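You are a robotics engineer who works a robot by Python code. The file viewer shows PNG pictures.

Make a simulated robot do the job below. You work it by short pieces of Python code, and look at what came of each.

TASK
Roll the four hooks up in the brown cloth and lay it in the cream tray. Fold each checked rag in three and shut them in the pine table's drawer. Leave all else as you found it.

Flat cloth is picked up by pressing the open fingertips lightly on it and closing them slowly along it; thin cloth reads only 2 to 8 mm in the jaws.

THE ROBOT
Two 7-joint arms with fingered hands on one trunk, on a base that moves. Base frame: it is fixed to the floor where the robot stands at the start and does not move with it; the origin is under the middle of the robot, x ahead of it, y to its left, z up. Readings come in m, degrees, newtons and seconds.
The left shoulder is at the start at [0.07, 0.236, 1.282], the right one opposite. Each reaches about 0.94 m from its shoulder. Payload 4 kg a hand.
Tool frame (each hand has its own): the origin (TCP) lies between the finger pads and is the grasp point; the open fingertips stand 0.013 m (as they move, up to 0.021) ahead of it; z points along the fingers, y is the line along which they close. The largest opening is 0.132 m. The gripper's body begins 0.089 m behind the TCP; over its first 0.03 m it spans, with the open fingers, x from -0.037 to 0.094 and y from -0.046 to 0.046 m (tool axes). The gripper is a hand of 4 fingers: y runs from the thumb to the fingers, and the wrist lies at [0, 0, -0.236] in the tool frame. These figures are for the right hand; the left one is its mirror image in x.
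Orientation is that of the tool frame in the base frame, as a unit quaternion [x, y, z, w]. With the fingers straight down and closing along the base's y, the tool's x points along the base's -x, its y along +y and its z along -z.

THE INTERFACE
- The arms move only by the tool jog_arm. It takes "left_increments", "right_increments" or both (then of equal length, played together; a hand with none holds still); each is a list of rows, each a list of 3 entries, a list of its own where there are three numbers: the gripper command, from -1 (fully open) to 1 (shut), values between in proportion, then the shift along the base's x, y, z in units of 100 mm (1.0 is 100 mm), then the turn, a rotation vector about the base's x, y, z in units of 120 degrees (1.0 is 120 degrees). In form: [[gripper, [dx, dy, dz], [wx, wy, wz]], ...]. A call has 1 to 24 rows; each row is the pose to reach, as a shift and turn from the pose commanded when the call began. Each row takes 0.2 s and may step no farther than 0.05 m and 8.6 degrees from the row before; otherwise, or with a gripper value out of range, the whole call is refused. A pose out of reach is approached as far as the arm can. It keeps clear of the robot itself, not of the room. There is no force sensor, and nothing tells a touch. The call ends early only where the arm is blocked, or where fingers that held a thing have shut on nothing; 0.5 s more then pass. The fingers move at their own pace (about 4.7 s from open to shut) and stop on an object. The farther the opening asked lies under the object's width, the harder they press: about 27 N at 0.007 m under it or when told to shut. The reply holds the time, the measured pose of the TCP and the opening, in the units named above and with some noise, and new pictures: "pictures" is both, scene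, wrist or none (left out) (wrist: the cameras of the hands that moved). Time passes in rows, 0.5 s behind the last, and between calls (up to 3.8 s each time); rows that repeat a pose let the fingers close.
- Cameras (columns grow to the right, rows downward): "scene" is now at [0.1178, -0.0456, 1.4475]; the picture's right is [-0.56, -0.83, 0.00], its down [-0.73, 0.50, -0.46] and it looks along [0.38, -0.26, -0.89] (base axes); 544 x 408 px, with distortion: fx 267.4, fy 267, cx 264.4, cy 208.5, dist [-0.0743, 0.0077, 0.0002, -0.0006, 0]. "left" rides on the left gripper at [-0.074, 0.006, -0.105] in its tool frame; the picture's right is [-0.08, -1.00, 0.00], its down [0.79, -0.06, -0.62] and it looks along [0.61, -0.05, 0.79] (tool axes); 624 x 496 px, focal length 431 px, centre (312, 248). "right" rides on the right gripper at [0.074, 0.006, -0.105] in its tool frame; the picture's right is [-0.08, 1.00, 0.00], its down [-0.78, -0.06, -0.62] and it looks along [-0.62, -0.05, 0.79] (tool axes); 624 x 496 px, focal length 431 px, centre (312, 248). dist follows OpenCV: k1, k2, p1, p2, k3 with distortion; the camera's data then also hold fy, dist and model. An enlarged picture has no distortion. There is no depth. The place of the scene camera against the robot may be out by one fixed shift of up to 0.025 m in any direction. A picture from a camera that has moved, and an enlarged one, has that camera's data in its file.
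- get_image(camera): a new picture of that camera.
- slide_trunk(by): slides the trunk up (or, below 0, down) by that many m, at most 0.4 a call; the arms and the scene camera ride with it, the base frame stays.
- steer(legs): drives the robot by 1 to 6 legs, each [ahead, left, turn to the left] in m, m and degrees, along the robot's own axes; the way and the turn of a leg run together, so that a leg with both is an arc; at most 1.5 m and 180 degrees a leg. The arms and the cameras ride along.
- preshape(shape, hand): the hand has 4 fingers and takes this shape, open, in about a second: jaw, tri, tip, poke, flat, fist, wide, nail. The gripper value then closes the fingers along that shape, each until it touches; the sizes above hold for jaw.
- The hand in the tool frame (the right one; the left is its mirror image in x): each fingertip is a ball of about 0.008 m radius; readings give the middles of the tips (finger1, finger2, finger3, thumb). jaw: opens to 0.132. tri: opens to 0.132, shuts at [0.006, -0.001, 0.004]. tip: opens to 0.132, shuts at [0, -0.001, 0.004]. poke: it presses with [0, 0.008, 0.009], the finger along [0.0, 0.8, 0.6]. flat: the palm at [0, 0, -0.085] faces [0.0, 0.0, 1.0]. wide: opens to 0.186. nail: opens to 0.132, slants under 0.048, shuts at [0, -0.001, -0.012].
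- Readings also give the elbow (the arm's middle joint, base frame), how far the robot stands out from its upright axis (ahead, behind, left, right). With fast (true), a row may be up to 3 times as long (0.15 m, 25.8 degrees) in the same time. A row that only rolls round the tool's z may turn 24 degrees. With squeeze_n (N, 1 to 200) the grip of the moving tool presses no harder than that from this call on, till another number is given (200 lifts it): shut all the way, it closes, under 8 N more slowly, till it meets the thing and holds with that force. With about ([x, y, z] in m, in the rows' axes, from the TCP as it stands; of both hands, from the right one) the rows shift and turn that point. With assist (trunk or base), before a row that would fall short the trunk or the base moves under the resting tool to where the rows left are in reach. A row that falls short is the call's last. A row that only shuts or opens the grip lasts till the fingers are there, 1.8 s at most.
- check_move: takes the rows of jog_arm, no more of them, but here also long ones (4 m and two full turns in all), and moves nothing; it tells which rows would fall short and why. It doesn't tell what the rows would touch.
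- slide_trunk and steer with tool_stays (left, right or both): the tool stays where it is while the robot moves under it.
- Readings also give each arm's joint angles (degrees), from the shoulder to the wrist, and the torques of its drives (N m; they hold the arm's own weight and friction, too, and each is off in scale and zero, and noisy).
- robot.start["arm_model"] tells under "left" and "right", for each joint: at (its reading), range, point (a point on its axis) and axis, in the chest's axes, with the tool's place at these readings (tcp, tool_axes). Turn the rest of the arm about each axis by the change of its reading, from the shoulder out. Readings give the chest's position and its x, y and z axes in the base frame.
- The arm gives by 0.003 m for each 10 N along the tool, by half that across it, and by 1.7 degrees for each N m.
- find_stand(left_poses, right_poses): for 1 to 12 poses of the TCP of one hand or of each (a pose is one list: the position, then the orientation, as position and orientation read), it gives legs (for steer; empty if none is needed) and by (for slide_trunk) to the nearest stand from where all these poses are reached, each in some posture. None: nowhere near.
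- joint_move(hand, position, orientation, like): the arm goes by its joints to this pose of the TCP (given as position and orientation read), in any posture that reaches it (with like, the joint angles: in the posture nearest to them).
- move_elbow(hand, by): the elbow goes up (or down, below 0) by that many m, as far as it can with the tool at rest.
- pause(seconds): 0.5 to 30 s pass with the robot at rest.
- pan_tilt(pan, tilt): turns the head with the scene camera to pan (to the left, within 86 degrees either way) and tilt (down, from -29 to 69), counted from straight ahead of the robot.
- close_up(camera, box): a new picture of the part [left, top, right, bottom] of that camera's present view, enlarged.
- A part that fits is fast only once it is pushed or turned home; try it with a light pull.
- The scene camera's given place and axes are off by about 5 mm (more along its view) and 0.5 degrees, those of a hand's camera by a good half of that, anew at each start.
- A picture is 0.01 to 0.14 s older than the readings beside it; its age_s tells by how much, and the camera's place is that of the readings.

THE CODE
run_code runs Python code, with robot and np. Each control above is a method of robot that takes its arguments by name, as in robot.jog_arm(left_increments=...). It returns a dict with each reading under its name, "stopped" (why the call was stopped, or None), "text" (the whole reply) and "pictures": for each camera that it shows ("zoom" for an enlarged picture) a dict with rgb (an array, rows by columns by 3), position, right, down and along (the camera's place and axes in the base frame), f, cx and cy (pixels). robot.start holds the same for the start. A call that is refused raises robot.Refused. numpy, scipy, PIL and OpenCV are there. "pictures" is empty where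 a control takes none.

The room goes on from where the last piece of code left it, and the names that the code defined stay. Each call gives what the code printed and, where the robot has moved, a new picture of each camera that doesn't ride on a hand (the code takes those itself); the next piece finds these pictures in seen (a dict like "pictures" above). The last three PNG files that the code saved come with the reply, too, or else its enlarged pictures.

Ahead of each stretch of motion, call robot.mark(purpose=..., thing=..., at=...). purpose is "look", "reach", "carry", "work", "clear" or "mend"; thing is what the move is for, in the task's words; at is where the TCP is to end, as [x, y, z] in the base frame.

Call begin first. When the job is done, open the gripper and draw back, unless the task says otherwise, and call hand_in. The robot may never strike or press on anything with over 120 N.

Request:
begin()

```text
The code runs in /workdir/runs/start0.
t: 0.0
left_position: [0.4816, 0.0517, 0.825]
left_orientation: [0.002, 1.0, 0.003, -0.001]
left_finger_gap: 0.1318
left_shape: jaw
left_fingertips: [[-0.0232, 0.0736, 0.0048], [0.0001, 0.0738, 0.0048], [0.023, 0.0745, 0.0056], [0.0005, -0.0763, 0.0041]]
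left_joint angles: [14.1, -0.7, -30.8, 100.3, 15.7, -113.8, 105.6]
left_joint torques: [12.14, -4.05, 0.84, 9.25, -0.26, -0.13, -0.13]
left_elbow: [0.1811, 0.215, 0.952]
right_position: [0.386, -0.3815, 0.8573]
right_orientation: [-0.002, 1.0, 0.005, -0.001]
right_finger_gap: 0.132
right_shape: jaw
right_fingertips: [[0.0229, 0.0734, 0.005], [0.0002, 0.0742, 0.0048], [-0.0237, 0.0737, 0.0049], [-0.0003, -0.0744, 0.0046]]
right_joint angles: [85.6, 75.1, -106.7, 119.3, -71.6, -10.8, 42.4]
right_joint torques: [12.99, 1.44, 8.29, 0.52, 0.01, 0.07, 0.0]
right_elbow: [0.1871, -0.5628, 1.263]
trunk travel left (down, up): [-0.761, 0.179]
robot x, y, heading: [-0.0024, -0.0004, 0.0]
stands out: [0.58, 0.29, 0.3, 0.64]
chest position: [0.0032, -0.0022, 1.2813]
chest axes: [[1.0, 0.0, -0.0027], [0.0, 1.0, 0.0016], [0.0027, -0.0016, 1.0]]
head pan, tilt: [-34.1, 62.3]
at 0 s; pictures: scene
```

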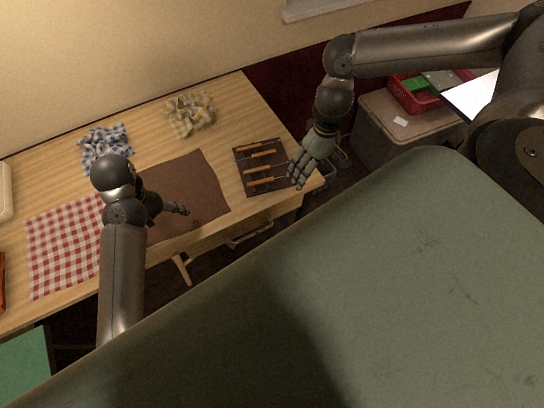

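```python
import json
s=robot.start
for k,v in s.items():
    if k!='pictures': print(k, v if k!='text' else '')
p=s['pictures']['scene']
print({k:v for k,v in p.items() if k!='rgb'})
from PIL import Image
Image.fromarray(p['rgb']).resize((1632,1224),Image.LANCZOS).save('s0.png')
```

```text
stopped None
text 
t 0.0
left_position [0.4816, 0.0517, 0.825]
left_orientation [0.002, 1.0, 0.003, -0.001]
left_finger_gap 0.1318
left_shape jaw
left_fingertips [[-0.0232, 0.0736, 0.0048], [0.0001, 0.0738, 0.0048], [0.023, 0.0745, 0.0056], [0.0005, -0.0763, 0.0041]]
left_joint angles [14.1, -0.7, -30.8, 100.3, 15.7, -113.8, 105.6]
left_joint torques [12.14, -4.05, 0.84, 9.25, -0.26, -0.13, -0.13]
left_elbow [0.1811, 0.215, 0.952]
right_position [0.386, -0.3815, 0.8573]
right_orientation [-0.002, 1.0, 0.005, -0.001]
right_finger_gap 0.132
right_shape jaw
right_fingertips [[0.0229, 0.0734, 0.005], [0.0002, 0.0742, 0.0048], [-0.0237, 0.0737, 0.0049], [-0.0003, -0.0744, 0.0046]]
right_joint angles [85.6, 75.1, -106.7, 119.3, -71.6, -10.8, 42.4]
right_joint torques [12.99, 1.44, 8.29, 0.52, 0.01, 0.07, 0.0]
right_elbow [0.1871, -0.5628, 1.263]
trunk travel left (down, up) [-0.761, 0.179]
robot x, y, heading [-0.0024, -0.0004, 0.0]
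stands out [0.58, 0.29, 0.3, 0.64]
chest position [0.0032, -0.0022, 1.2813]
chest axes [[1.0, 0.0, -0.0027], [0.0, 1.0, 0.0016], [0.0027, -0.0016, 1.0]]
head pan, tilt [-34.1, 62.3]
arm_model {'left': {'at': [14.15, -0.7, -30.84, 100.34, 15.7, -113.8, 105.55], 'range': [[-66.0, 170.0], [-23.0, 147.0], [-147.0, 147.0], [2.0, 144.0], [-84.0, 84.0], [-115.0, 115.0], [-172.0, 172.0]], 'point': [[0.0666, 0.1643, 0.0002], [0.0666, 0.2376, 0.0001], [0.0923, 0.2361, -0.1009], [0.1784, 0.2167, -0.3296], [0.4072, 0.0729, -0.2492], [0.4762, 0.0532, -0.2174], [0.4764, 0.0535, -0.2724]], 'axis': [[0.0, -1.0, 0.0016], [0.969, 0.0004, 0.247], [-0.2469, 0.0139, 0.9689], [-0.4993, -0.8587, -0.115], [-0.392, 0.1056, 0.9139], [-0.2716, -0.9624, -0.0053], [-0.004, -0.0044, 1.0]], 'slides': [False, False, False, False, False, False, False], 'tcp': [0.4772, 0.0543, -0.4537], 'tool_axes': [[-1.0, 0.0036, -0.004], [0.0036, 1.0, 0.0044], [0.004, 0.0044, -1.0]]}, 'right': {'at': [85.58, 75.1, -106.72, 119.3, -71.63, -10.8, 42.37], 'range': [[-66.0, 170.0], [-23.0, 147.0], [-147.0, 147.0], [2.0, 144.0], [-84.0, 84.0], [-115.0, 115.0], [-172.0, 172.0]], 'point': [[0.0666, -0.1602, 0.0007], [0.0666, -0.2334, 0.0008], [0.0933, -0.3341, -0.001], [0.1839, -0.5614, -0.0165], [0.39, -0.3916, -0.107], [0.3803, -0.3802, -0.1841], [0.3806, -0.3798, -0.2391]], 'axis': [[0.0, -1.0, 0.0016], [-0.0744, -0.0016, -0.9972], [0.2564, -0.9664, -0.0176], [0.3485, 0.0755, 0.9343], [0.6648, -0.7226, -0.1896], [0.737, 0.6759, 0.0079], [0.0043, 0.007, -1.0]], 'slides': [False, False, False, False, False, False, False], 'tcp': [0.3814, -0.3786, -0.4204], 'tool_axes': [[-1.0, -0.0027, -0.0043], [-0.0027, 1.0, 0.007], [0.0043, 0.007, -1.0]]}}
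{'position': array([ 0.1178, -0.0456,  1.4475]), 'right': array([-5.601e-01, -8.284e-01,  1.000e-04]), 'down': array([-0.7345,  0.4965, -0.4625]), 'along': array([ 0.3831, -0.2592, -0.8866]), 'f': 267.4, 'cx': 264.4, 'cy': 208.5, 'fy': 267.0, 'dist': array([-0.0743,  0.0077,  0.0002, -0.0006,  0.    ]), 'model': 'radial', 'age_s': 0.043}
at 0 s; pictures: s0.png
```

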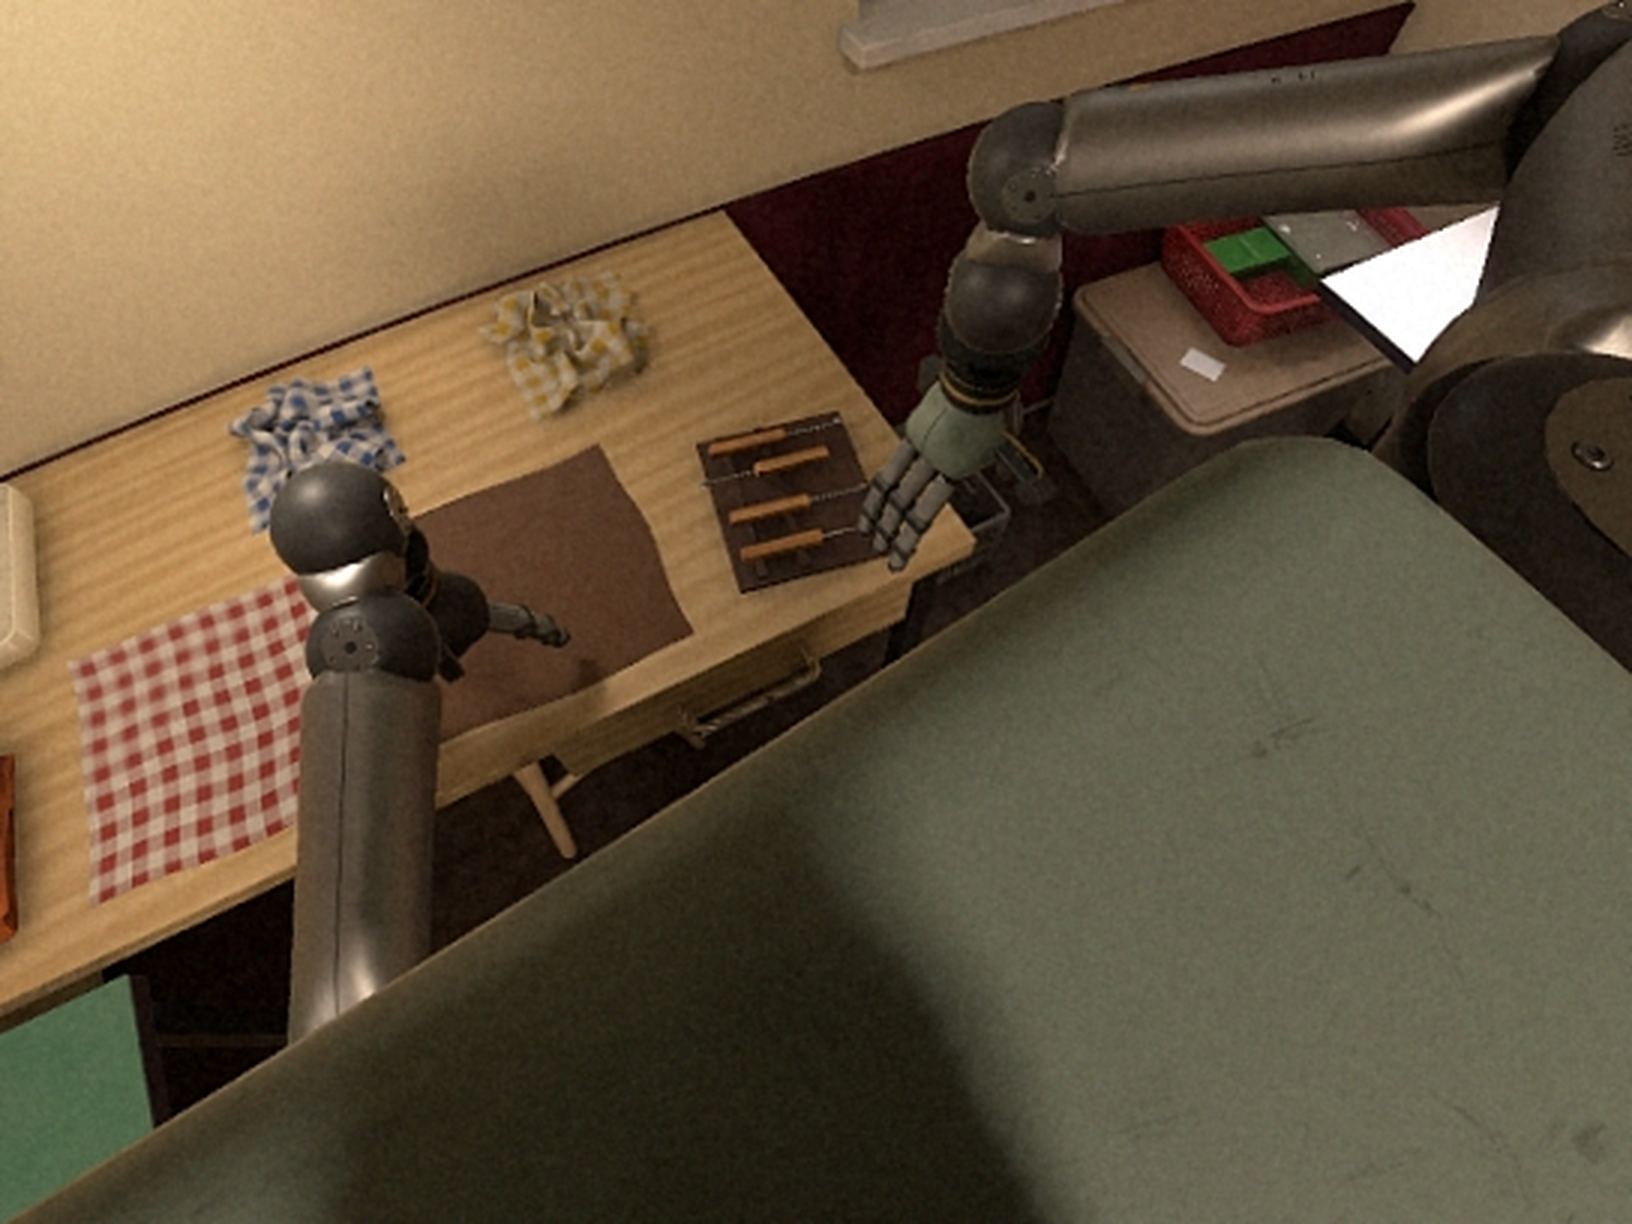

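```python
def save(p,name,scale=2):
    im=Image.fromarray(p['rgb'])
    im.resize((int(im.width*scale),int(im.height*scale)),Image.LANCZOS).save(name)
L0=robot.get_image(camera='left')['pictures']['left']
R0=robot.get_image(camera='right')['pictures']['right']
save(L0,'l0.png');save(R0,'r0.png')
robot.mark(purpose='look',thing='the table and the cream tray',at=[0.48,0.05,0.825])
r=robot.pan_tilt(pan=15,tilt=50)
S1=r['pictures']['scene'];save(S1,'s1.png',3)
print(r['text'])
```

```text
t: 1.6
left_position: [0.4817, 0.0514, 0.8252]
left_orientation: [0.002, 1.0, 0.004, -0.001]
left_finger_gap: 0.1318
left_shape: jaw
left_fingertips: [[-0.0232, 0.0736, 0.0048], [0.0001, 0.0738, 0.0048], [0.023, 0.0745, 0.0056], [0.0005, -0.0763, 0.0041]]
left_joint angles: [14.2, -0.7, -30.9, 100.3, 15.7, -113.9, 105.6]
left_joint torques: [12.12, -4.04, 0.66, 9.15, -0.23, -0.14, -0.13]
left_elbow: [0.182, 0.2149, 0.9519]
right_position: [0.3861, -0.3818, 0.8572]
right_orientation: [-0.001, 1.0, 0.005, -0.001]
right_finger_gap: 0.132
right_shape: jaw
right_fingertips: [[0.0229, 0.0734, 0.005], [0.0002, 0.0742, 0.0048], [-0.0237, 0.0737, 0.0049], [-0.0003, -0.0744, 0.0046]]
right_joint angles: [85.6, 75.1, -106.7, 119.2, -71.6, -10.7, 42.2]
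right_joint torques: [12.92, 1.6, 8.41, 0.34, -0.07, 0.05, 0.0]
right_elbow: [0.187, -0.5639, 1.263]
trunk travel left (down, up): [-0.761, 0.179]
robot x, y, heading: [-0.0024, -0.0004, 0.0]
stands out: [0.58, 0.29, 0.3, 0.64]
chest position: [0.0032, -0.0022, 1.2813]
chest axes: [[1.0, 0.0, -0.0027], [0.0, 1.0, 0.0016], [0.0027, -0.0016, 1.0]]
head pan, tilt: [15.0, 50.0]
at 2 s; pictures: scene, l0.png, r0.png, s1.png
```

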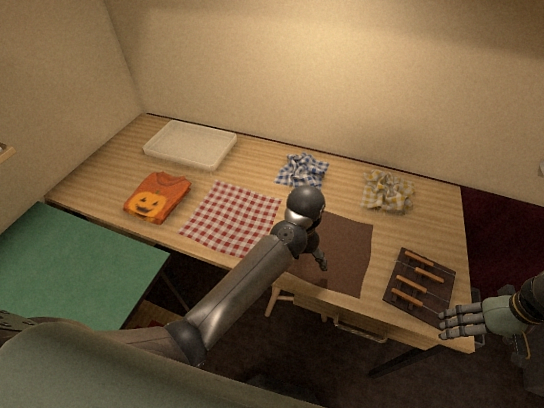

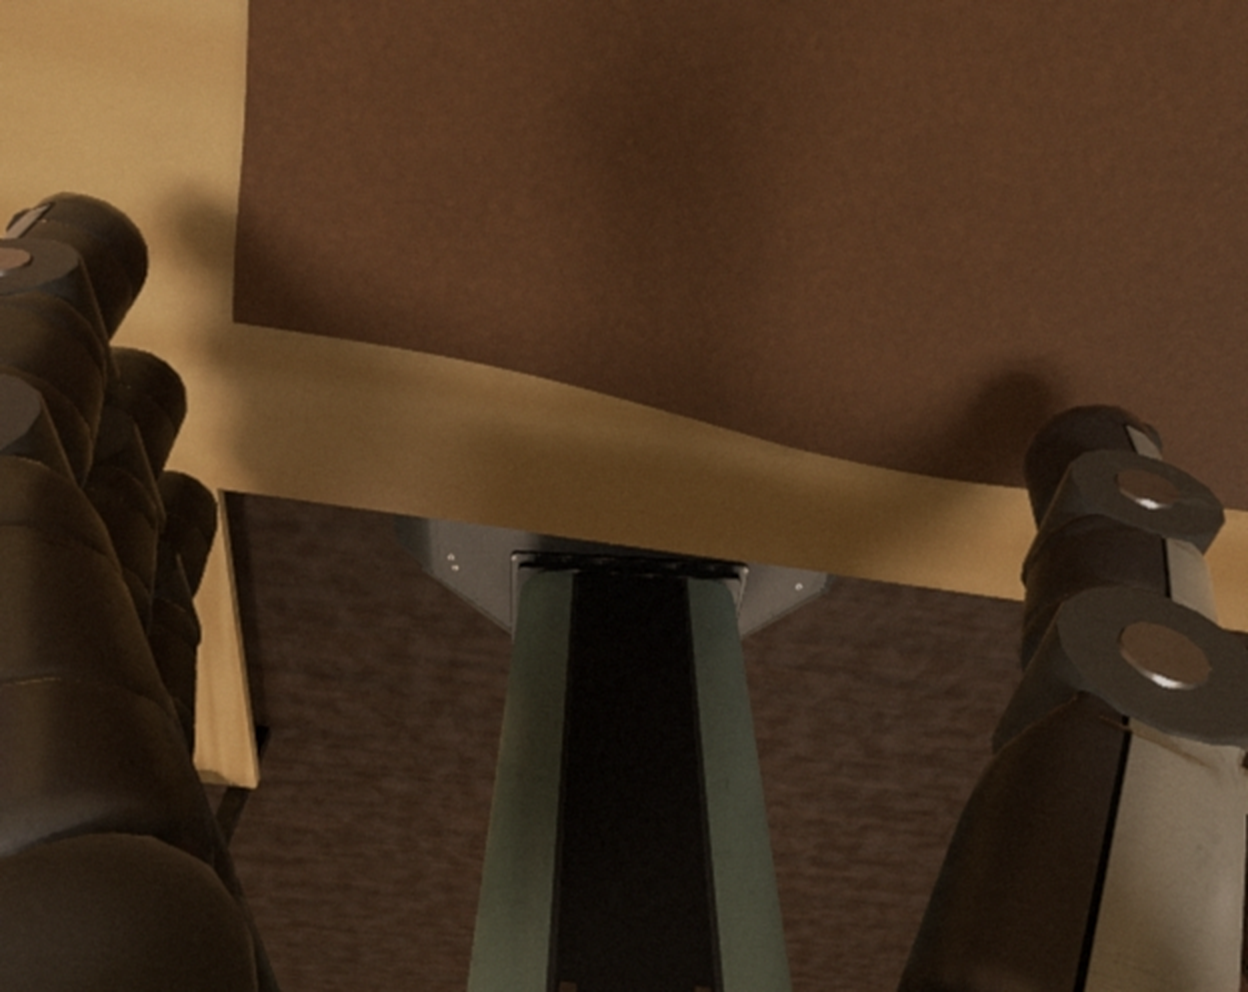

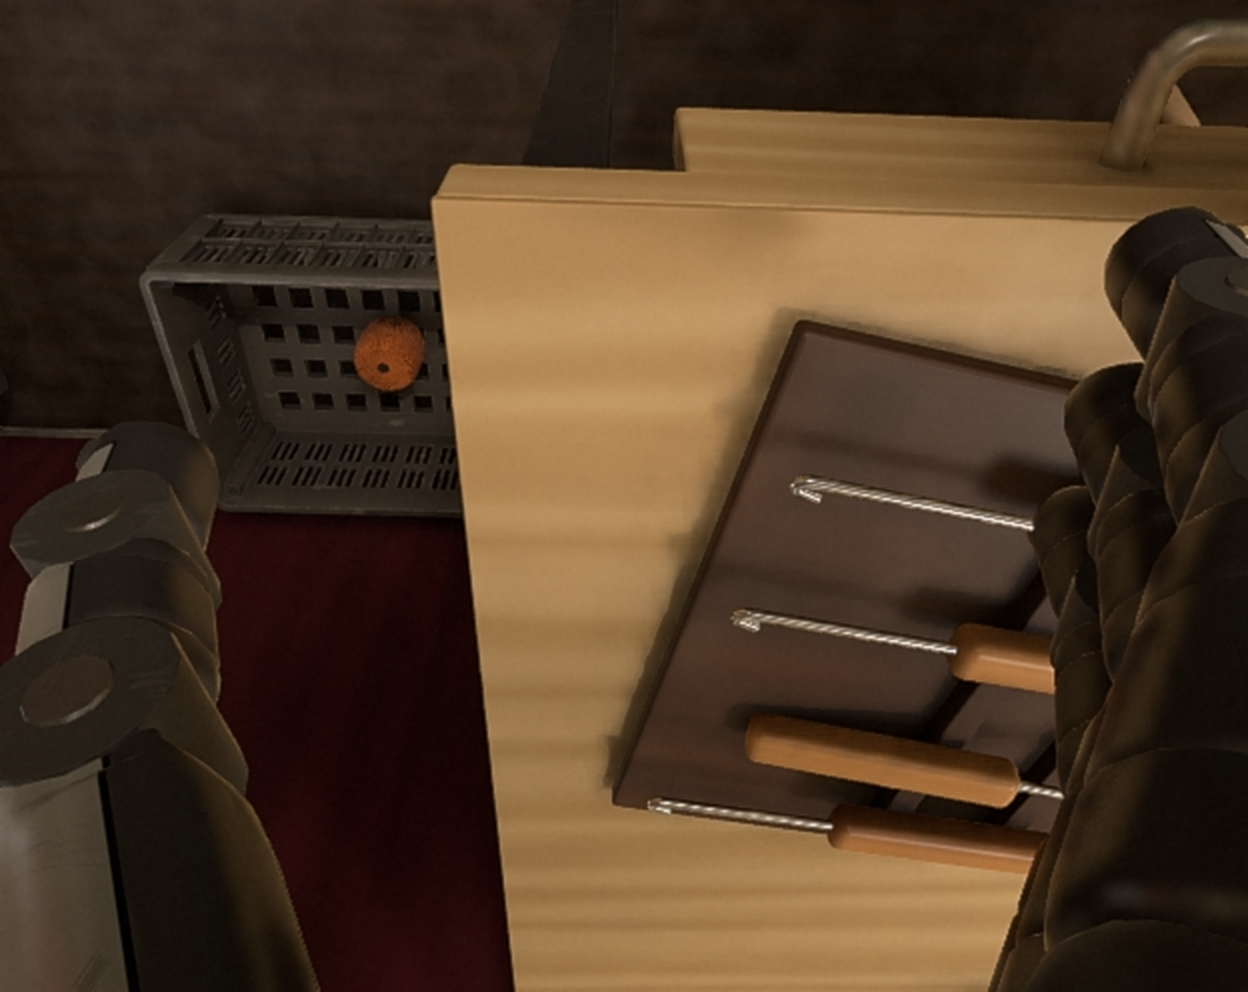

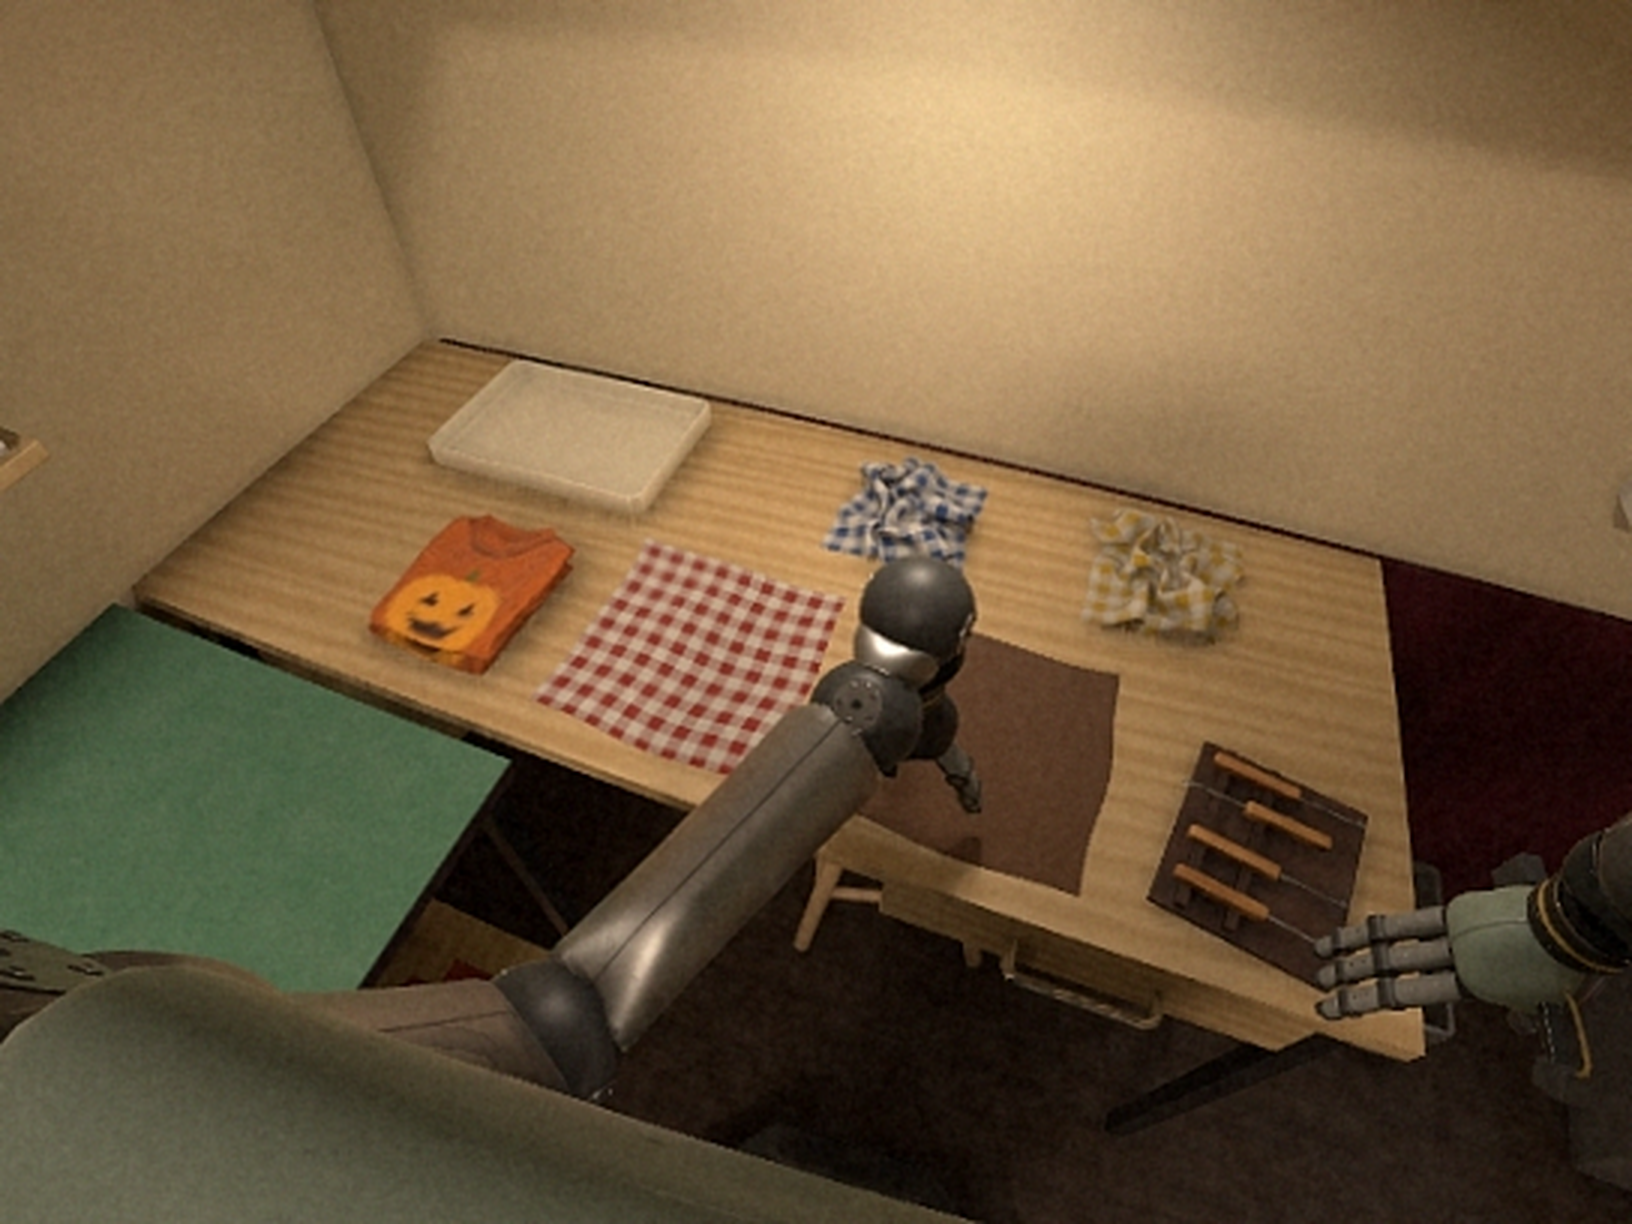

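```python
import cv2
from scipy.spatial.transform import Rotation as Rot
S0=robot.start['pictures']['scene']
def ray(p,u,v):
    fy=p.get('fy',p['f'])
    if p.get('dist') is not None and np.any(np.array(p['dist'])!=0):
        K=np.array([[p['f'],0,p['cx']],[0,fy,p['cy']],[0,0,1.]])
        x,y=cv2.undistortPointsIter(np.array([[[u,v]]],float),K,np.array(p['dist'],float),None,None,(3,50,1e-9))[0,0]
    else:
        x=(u-p['cx'])/p['f'];y=(v-p['cy'])/fy
    d=np.array(p['right'])*x+np.array(p['down'])*y+np.array(p['along'])
    return np.array(p['position'],float),d/np.linalg.norm(d)
def onz(p,u,v,z):
    o,d=ray(p,u,v);return o+d*(z-o[2])/d[2]
def proj(p,P):
    P=np.atleast_2d(np.array(P,float))-np.array(p['position'])
    x=P@p['right'];y=P@p['down'];z=P@p['along']
    x=x/z;y=y/z
    if p.get('dist') is not None:
        k1,k2,p1,p2,k3=p['dist'];r2=x*x+y*y;g=1+k1*r2+k2*r2*r2+k3*r2**3
        x,y=x*g+2*p1*x*y+p2*(r2+2*x*x),y*g+p1*(r2+2*y*y)+2*p2*x*y
    return np.stack([p['f']*x+p['cx'],p.get('fy',p['f'])*y+p['cy']],1)
def tri(*obs):
    A=np.zeros((3,3));b=np.zeros(3);R=[]
    for p,u,v in obs:
        o,d=ray(p,u,v);M=np.eye(3)-np.outer(d,d);A+=M;b+=M@o;R.append((o,M))
    X=np.linalg.solve(A,b)
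    return X,[round(float(np.linalg.norm(M@(X-o))),4) for o,M in R]
def px(u,v,s): return ((u+.5)/s-.5,(v+.5)/s-.5)
np.set_printoptions(precision=4,suppress=True)
print({k:v for k,v in R0.items() if k!='rgb'})
print({k:v for k,v in L0.items() if k!='rgb'})
print({k:v for k,v in S1.items() if k!='rgb'})
print('corner',tri((R0,*px(433,199,2)),(S1,*px(1424,1054,3)),(S0,*px(974,541,3))))
print('rack fr',tri((R0,*px(613,800,2)),(S1,*px(1366,815,3)),(S0,*px(836,412,3))))
print('hook2 end',tri((R0,*px(750,738,2)),(S1,*px(1330,845,3)),(S0,*px(828,452,3))))
z=robot.close_up(camera='scene',box=[370,230,480,340])['pictures']['zoom'];Z1=z
print(z['rgb'].shape,{k:v for k,v in z.items() if k!='rgb'})
save(z,'z1.png',2)
z=robot.close_up(camera='scene',box=[260,130,430,230])['pictures']['zoom'];Z2=z
save(z,'z2.png',2)
z=robot.close_up(camera='scene',box=[250,260,420,380])['pictures']['zoom'];Z3=z
save(z,'z3.png',2)
```

```text
{'position': array([ 0.3115, -0.3766,  0.963 ]), 'right': array([0.0742, 0.9971, 0.0098]), 'down': array([ 0.7858, -0.0646,  0.615 ]), 'along': array([ 0.6139, -0.038 , -0.7885]), 'f': 430.7, 'cx': 312.0, 'cy': 248.0, 'age_s': 0.033}
{'position': array([0.5565, 0.0569, 0.9308]), 'right': array([ 0.0743, -0.9972, -0.0074]), 'down': array([-0.7839, -0.063 ,  0.6177]), 'along': array([-0.6165, -0.0401, -0.7864]), 'f': 430.7, 'cx': 312.0, 'cy': 248.0, 'age_s': 0.013}
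{'position': array([0.146 , 0.0223, 1.4662]), 'right': array([ 0.2586, -0.966 , -0.0023]), 'down': array([-0.7414, -0.197 , -0.6415]), 'along': array([ 0.6192,  0.1676, -0.7671]), 'f': 267.4, 'cx': 264.4, 'cy': 208.5, 'fy': 267.0, 'dist': array([-0.0743,  0.0077,  0.0002, -0.0006,  0.    ]), 'model': 'radial', 'age_s': 0.039}
corner (array([ 0.3665, -0.4094,  0.8274]), [0.0104, 0.0118, 0.0052])
rack fr (array([ 0.5908, -0.4089,  0.795 ]), [0.0135, 0.0094, 0.0096])
hook2 end (array([ 0.5392, -0.3616,  0.811 ]), [0.0138, 0.0105, 0.0096])
(410, 544, 3) {'position': array([0.146 , 0.0223, 1.4662]), 'right': array([ 0.2586, -0.966 , -0.0023]), 'down': array([-0.7414, -0.197 , -0.6415]), 'along': array([ 0.6192,  0.1676, -0.7671]), 'f': 914.9, 'cx': -307.7, 'cy': -74.6, 'age_s': 0.039}
at 2 s; pictures: z1.png, z2.png, z3.png
```

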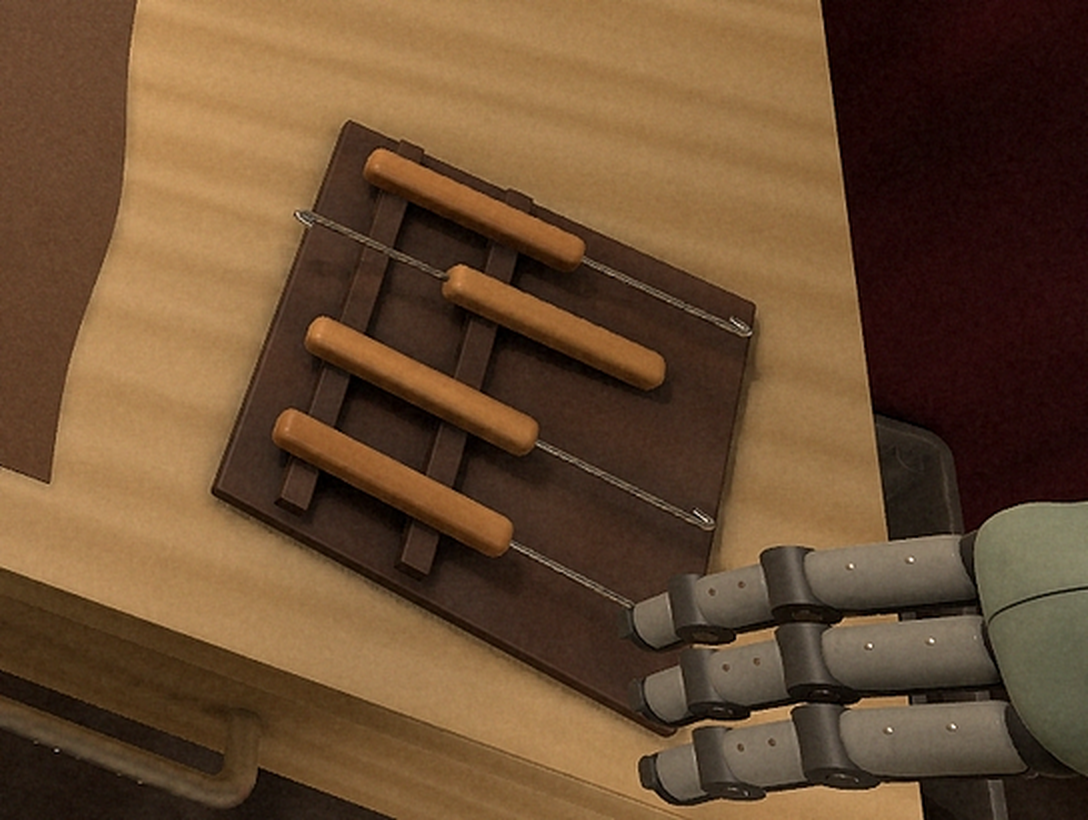

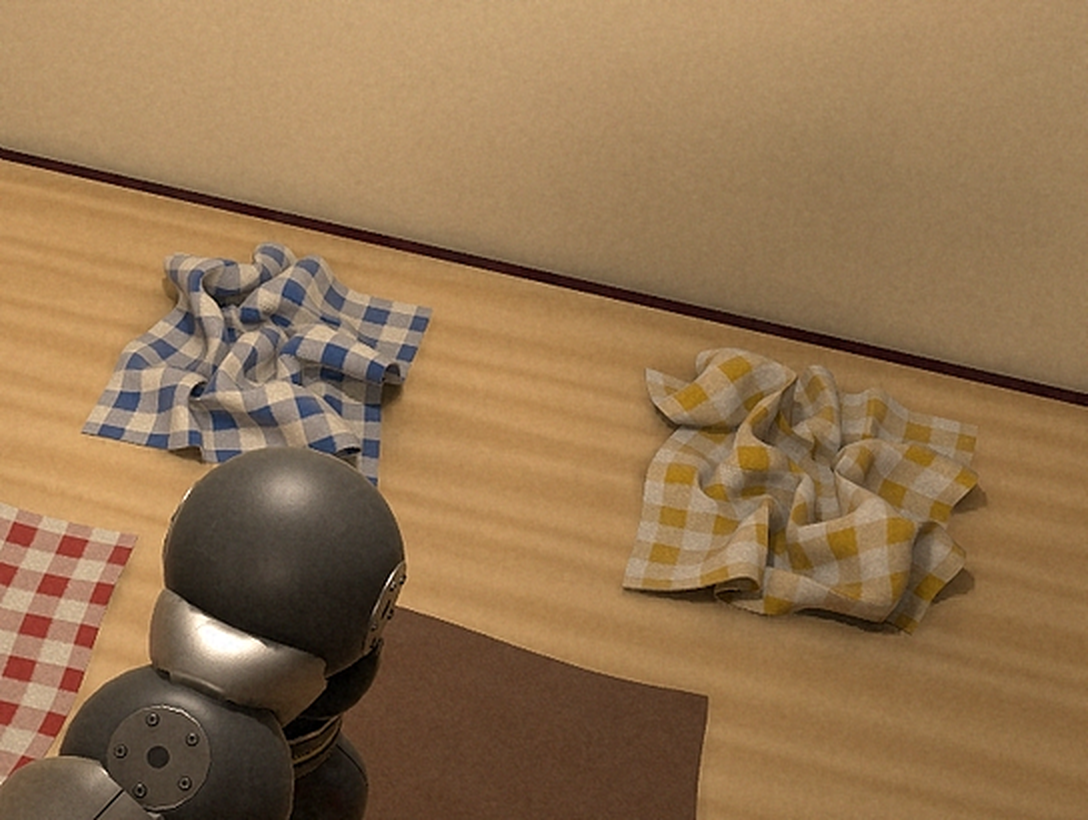

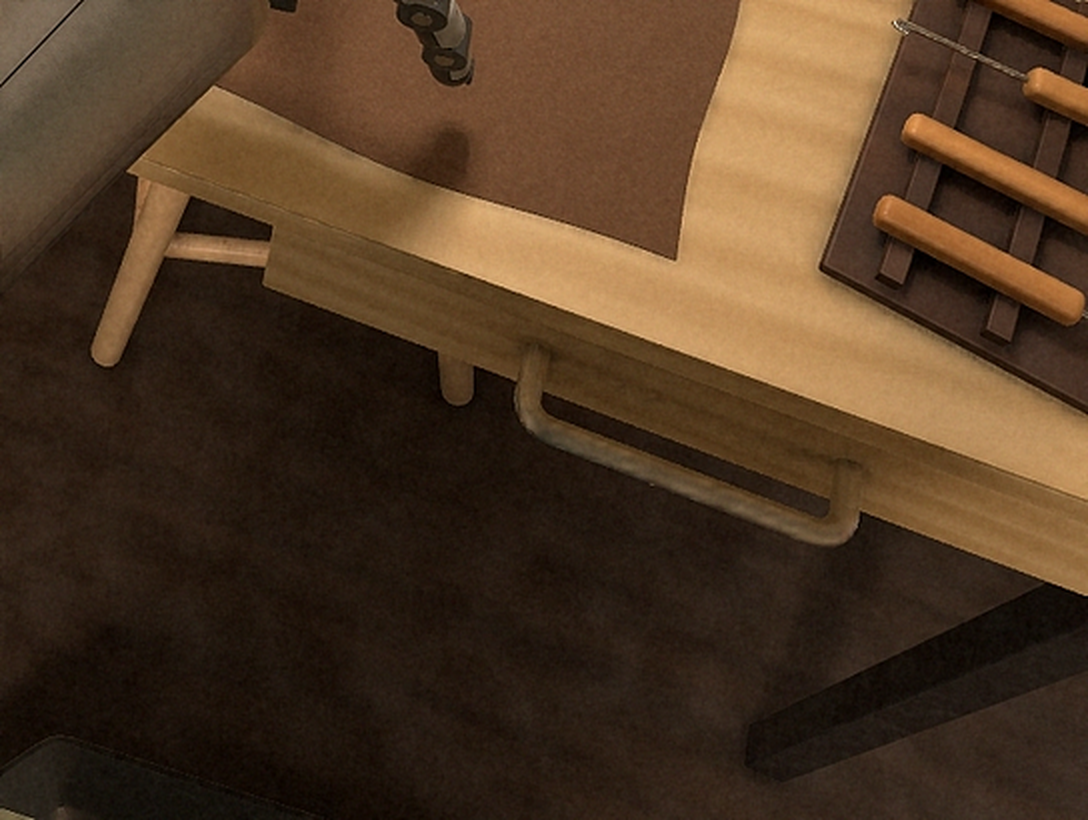

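```python
from PIL import ImageDraw
def tips(r,h):
    R=Rot.from_quat(r[h+'_orientation']).as_matrix()
    return np.array(r[h+'_position'])+np.array(r[h+'_fingertips'])@R.T
def overlay(p,pts,name,scale=2,rad=None,col='red'):
    im=Image.fromarray(p['rgb']).resize((int(p['rgb'].shape[1]*scale),int(p['rgb'].shape[0]*scale)),Image.LANCZOS)
    d=ImageDraw.Draw(im)
    for P,(u,v) in zip(pts,proj(p,pts)):
        u=(u+.5)*scale-.5;v=(v+.5)*scale-.5
        rr=3 if rad is None else rad*p['f']*scale/((np.array(P)-p['position'])@p['along'])
        d.ellipse([u-rr,v-rr,u+rr,v+rr],outline=col)
    im.save(name)
last=r
Z4=robot.close_up(camera='scene',box=[425,300,475,345])['pictures']['zoom']
Z5=robot.close_up(camera='scene',box=[300,240,350,290])['pictures']['zoom']
overlay(Z4,tips(last,'right'),'a.png',2,0.008)
overlay(Z5,tips(last,'left'),'b.png',2,0.008)
overlay(R0,tips(last,'right'),'c.png',2,0.008)
print(tips(last,'right'),tips(last,'left'))
print(proj(Z4,tips(last,'right'))*2,proj(Z5,tips(last,'left'))*2)
```

```text
[[ 0.363  -0.3084  0.853 ]
 [ 0.3857 -0.3076  0.8531]
 [ 0.4096 -0.308   0.853 ]
 [ 0.3865 -0.4561  0.8519]] [[ 0.5052  0.1249  0.8209]
 [ 0.4819  0.1252  0.821 ]
 [ 0.459   0.126   0.8202]
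 [ 0.4809 -0.0249  0.8205]]
[[ 336.5698  790.3779]
 [ 301.8774  603.9942]
 [ 276.5624  420.9294]
 [1557.5562  927.8402]] [[-465.2686  235.8863]
 [-503.313   352.8648]
 [-545.0854  474.0071]
 [ 385.8074  572.9464]]
at 2 s; pictures: a.png, b.png, c.png
```

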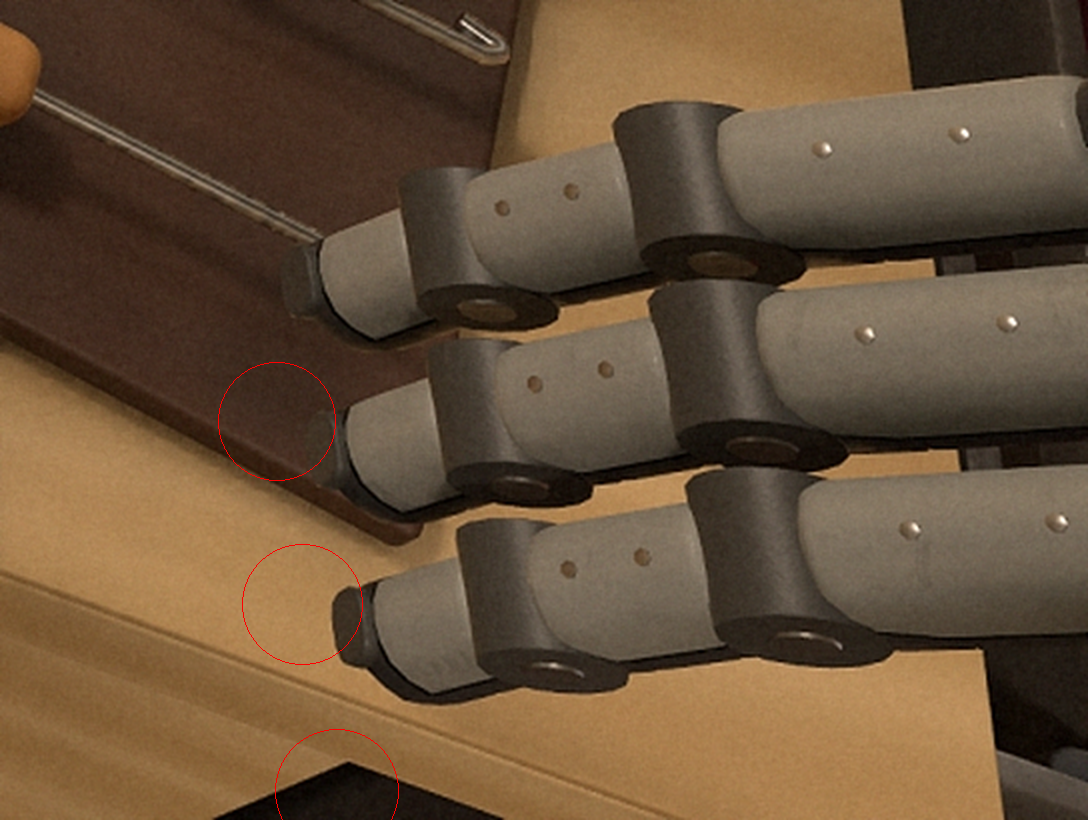

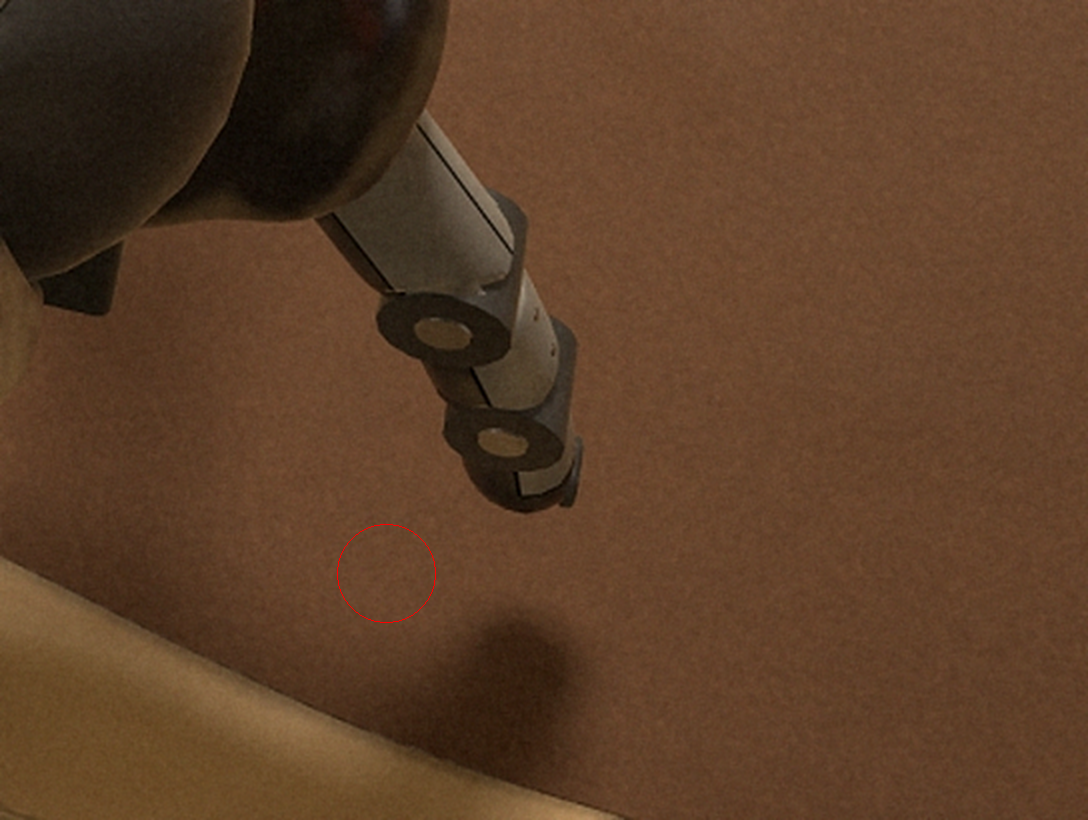

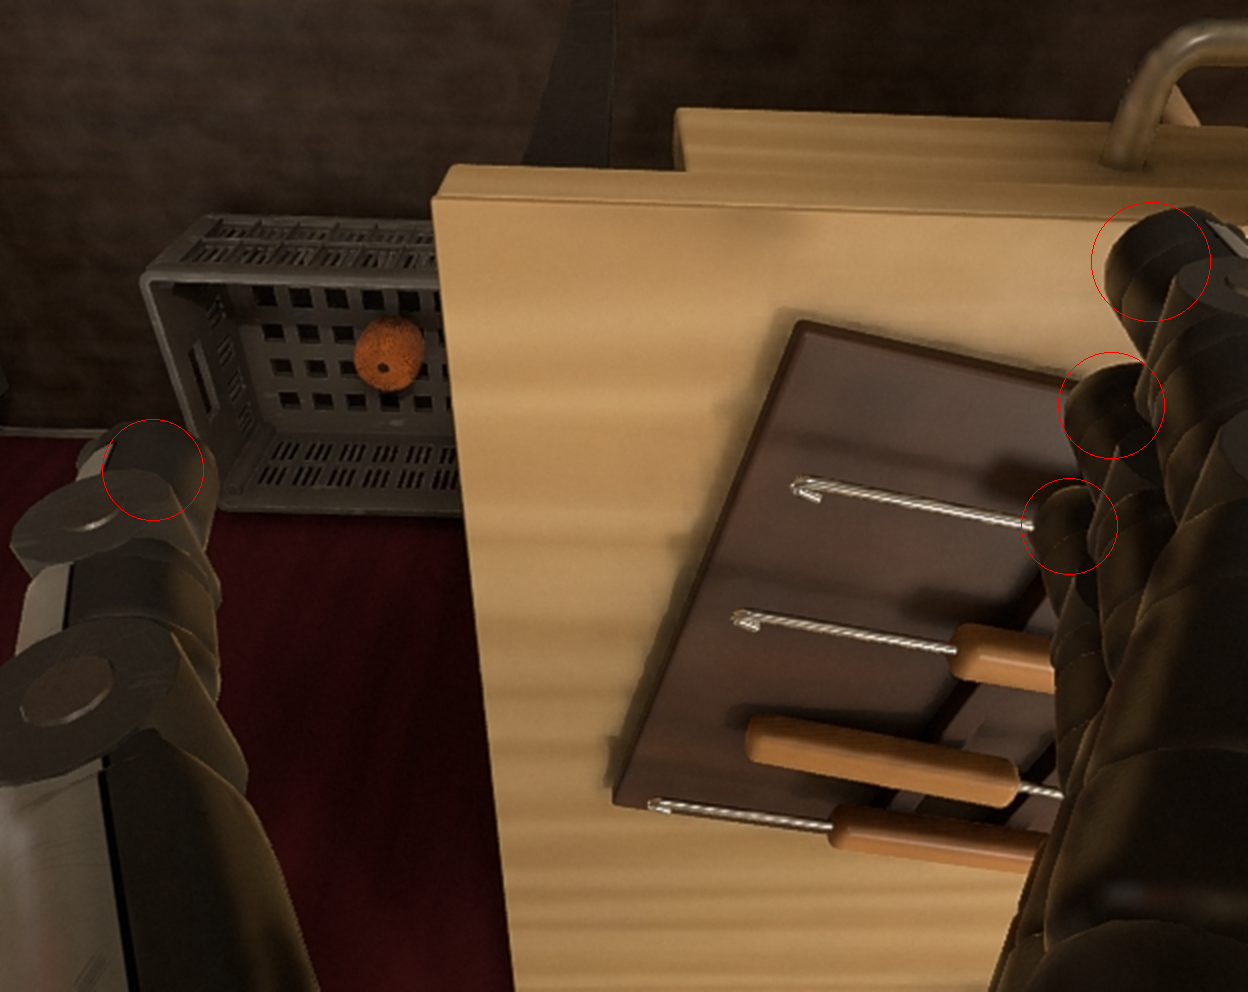

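```python
from scipy.optimize import least_squares
Z6=robot.close_up(camera='scene',box=[440,320,490,370])['pictures']['zoom'];save(Z6,'z6.png',2)
def corr(p,x):
    q=dict(p);B=np.stack([p['right'],p['down'],p['along']],1)
    B2=B@Rot.from_rotvec(x[3:6]).as_matrix()
    q['position']=np.array(p['position'])+x[:3];q['right'],q['down'],q['along']=B2.T
    return q
tr=tips(last,'right');tl=tips(last,'left')
known=[(Z4,px(352,283,2),tr[2]),(Z4,px(380,457,2),tr[1]),(Z4,px(407,635,2),tr[0]),(Z5,px(522,462,2),tl[3]),(S0,px(558,634,3),tl[3]),
 (S0,px(899,559,3),tr[0]),(S0,px(882,540,3),tr[1]),(S0,px(868,521,3),tr[2])]
shared=[[(R0,px(433,199,2)),(S1,px(1424,1054,3)),(S0,px(974,541,3))],
 [(R0,px(613,797,2)),(Z1,px(756,303,2)),(S0,px(836,412,3))],
 [(R0,px(801,323,2)),(Z4,px(410,535,2))],
 [(R0,px(955,651,2)),(Z1,px(538,443,2))],
 [(R0,px(831,826,2)),(Z1,px(584,260,2))],
 [(R0,px(733,617,2)),(Z1,px(715,524,2))],
 [(R0,px(648,805,2)),(Z1,px(752,332,2))],
 [(R0,px(1018,789,2)),(Z1,px(446,277,2))],
 [(R0,px(1122,160,2)),(Z3,px(847,470,2))]]
def res(x):
    out=[]
    for p,uv,P in known:
        o,d=ray(corr(p,x),*uv);e=(P-o)-d*((P-o)@d);out+=list(e/0.003)
    for obs in shared:
        ob=[((p if p is R0 else corr(p,x)),*uv) for p,uv in obs]
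        X,_=tri(*ob)
        for p,u,v in ob:
            o,d=ray(p,u,v);out+=list(((X-o)-d*((X-o)@d))/0.002)
    out+=list(x[:3]/0.015)+list(x[3:]/0.007)
    return np.array(out)
sol=least_squares(res,np.zeros(6));XC=sol.x;print(XC,sol.cost)
for obs in shared:
    print(tri(*[((p if p is R0 else corr(p,XC)),*uv) for p,uv in obs]))
```

```text
[-0.0167  0.0133  0.0118 -0.0141 -0.0118  0.0002] 11.460834268322122
(array([ 0.3698, -0.4195,  0.7823]), [0.0004, 0.0018, 0.0022])
(array([ 0.5808, -0.399 ,  0.7887]), [0.0, 0.0023, 0.0023])
(array([ 0.4017, -0.3425,  0.7897]), [0.0005, 0.0005])
(array([ 0.4892, -0.3006,  0.8093]), [0.0006, 0.0006])
(array([ 0.5731, -0.3269,  0.8082]), [0.0003, 0.0003])
(array([ 0.4746, -0.3591,  0.807 ]), [0.0, 0.0])
(array([ 0.5582, -0.3858,  0.8067]), [0.0002, 0.0002])
(array([ 0.5496, -0.2727,  0.8121]), [0.0012, 0.0012])
(array([ 0.4003, -0.2316,  0.699 ]), [0.0014, 0.0014])
at 2 s; pictures: z6.png
```

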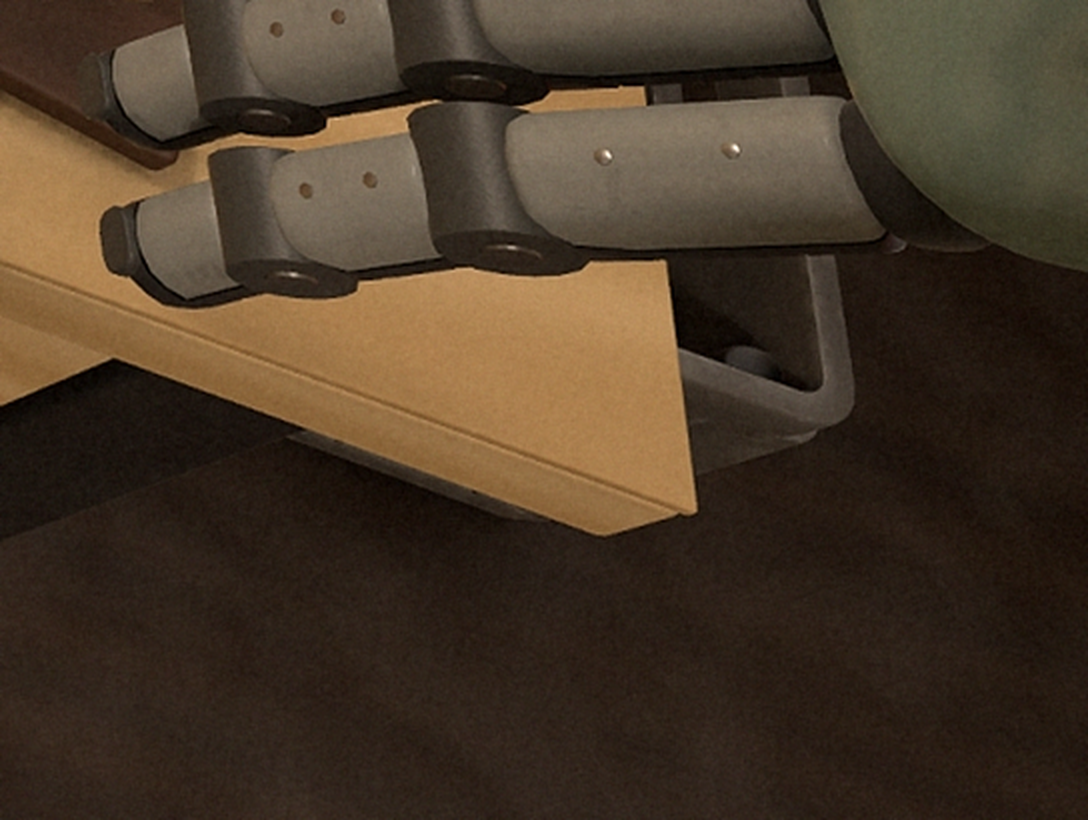

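```python
ZT=0.781
def C(p): return corr(p,XC)
def ortho(p,x0,x1,y0,y1,z,name=None,res=0.001,grid=0.05,marks=None):
    xs=np.arange(x1,x0,-res);ys=np.arange(y1,y0,-res)
    X,Y=np.meshgrid(xs,ys,indexing='ij')
    P=np.stack([X.ravel(),Y.ravel(),np.full(X.size,z)],1)
    uv=proj(p,P).astype(np.float32)
    uv[((P-p['position'])@p['along'])<0.01]=-10
    img=cv2.remap(p['rgb'],uv[:,0].reshape(X.shape),uv[:,1].reshape(X.shape),cv2.INTER_CUBIC)
    if name:
        im=Image.fromarray(img).convert('RGBA');ov=Image.new('RGBA',im.size,(0,0,0,0));d=ImageDraw.Draw(ov)
        for x in np.arange(np.ceil(x0/grid)*grid,x1,grid):
            v=(x1-x)/res;d.line([0,v,im.width,v],fill=(0,255,255,70));d.text((2,v-11),'%.2f'%x,fill=(255,255,255,255))
        for y in np.arange(np.ceil(y0/grid)*grid,y1,grid):
            u=(y1-y)/res;d.line([u,0,u,im.height],fill=(0,255,255,70));d.text((u+2,2),'%.2f'%y,fill=(255,255,255,255))
        for m in (marks if marks is not None else []):
            u=(y1-m[1])/res;v=(x1-m[0])/res;d.ellipse([u-4,v-4,u+4,v+4],outline=(0,255,0,255),width=2)
        Image.alpha_composite(im,ov).convert('RGB').save(name)
    return img
ortho(C(S1),0.2,1.1,-0.55,1.3,ZT,'o1.png',res=0.001,grid=0.1)
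ortho(C(Z1),0.33,0.68,-0.46,-0.1,0.809,'o2.png',res=0.0004,grid=0.02)
ortho(C(S0),0.2,1.1,-0.55,0.8,ZT,'o3.png',res=0.001,grid=0.1)
```

```text
at 2 s; pictures: o1.png, o2.png, o3.png
```

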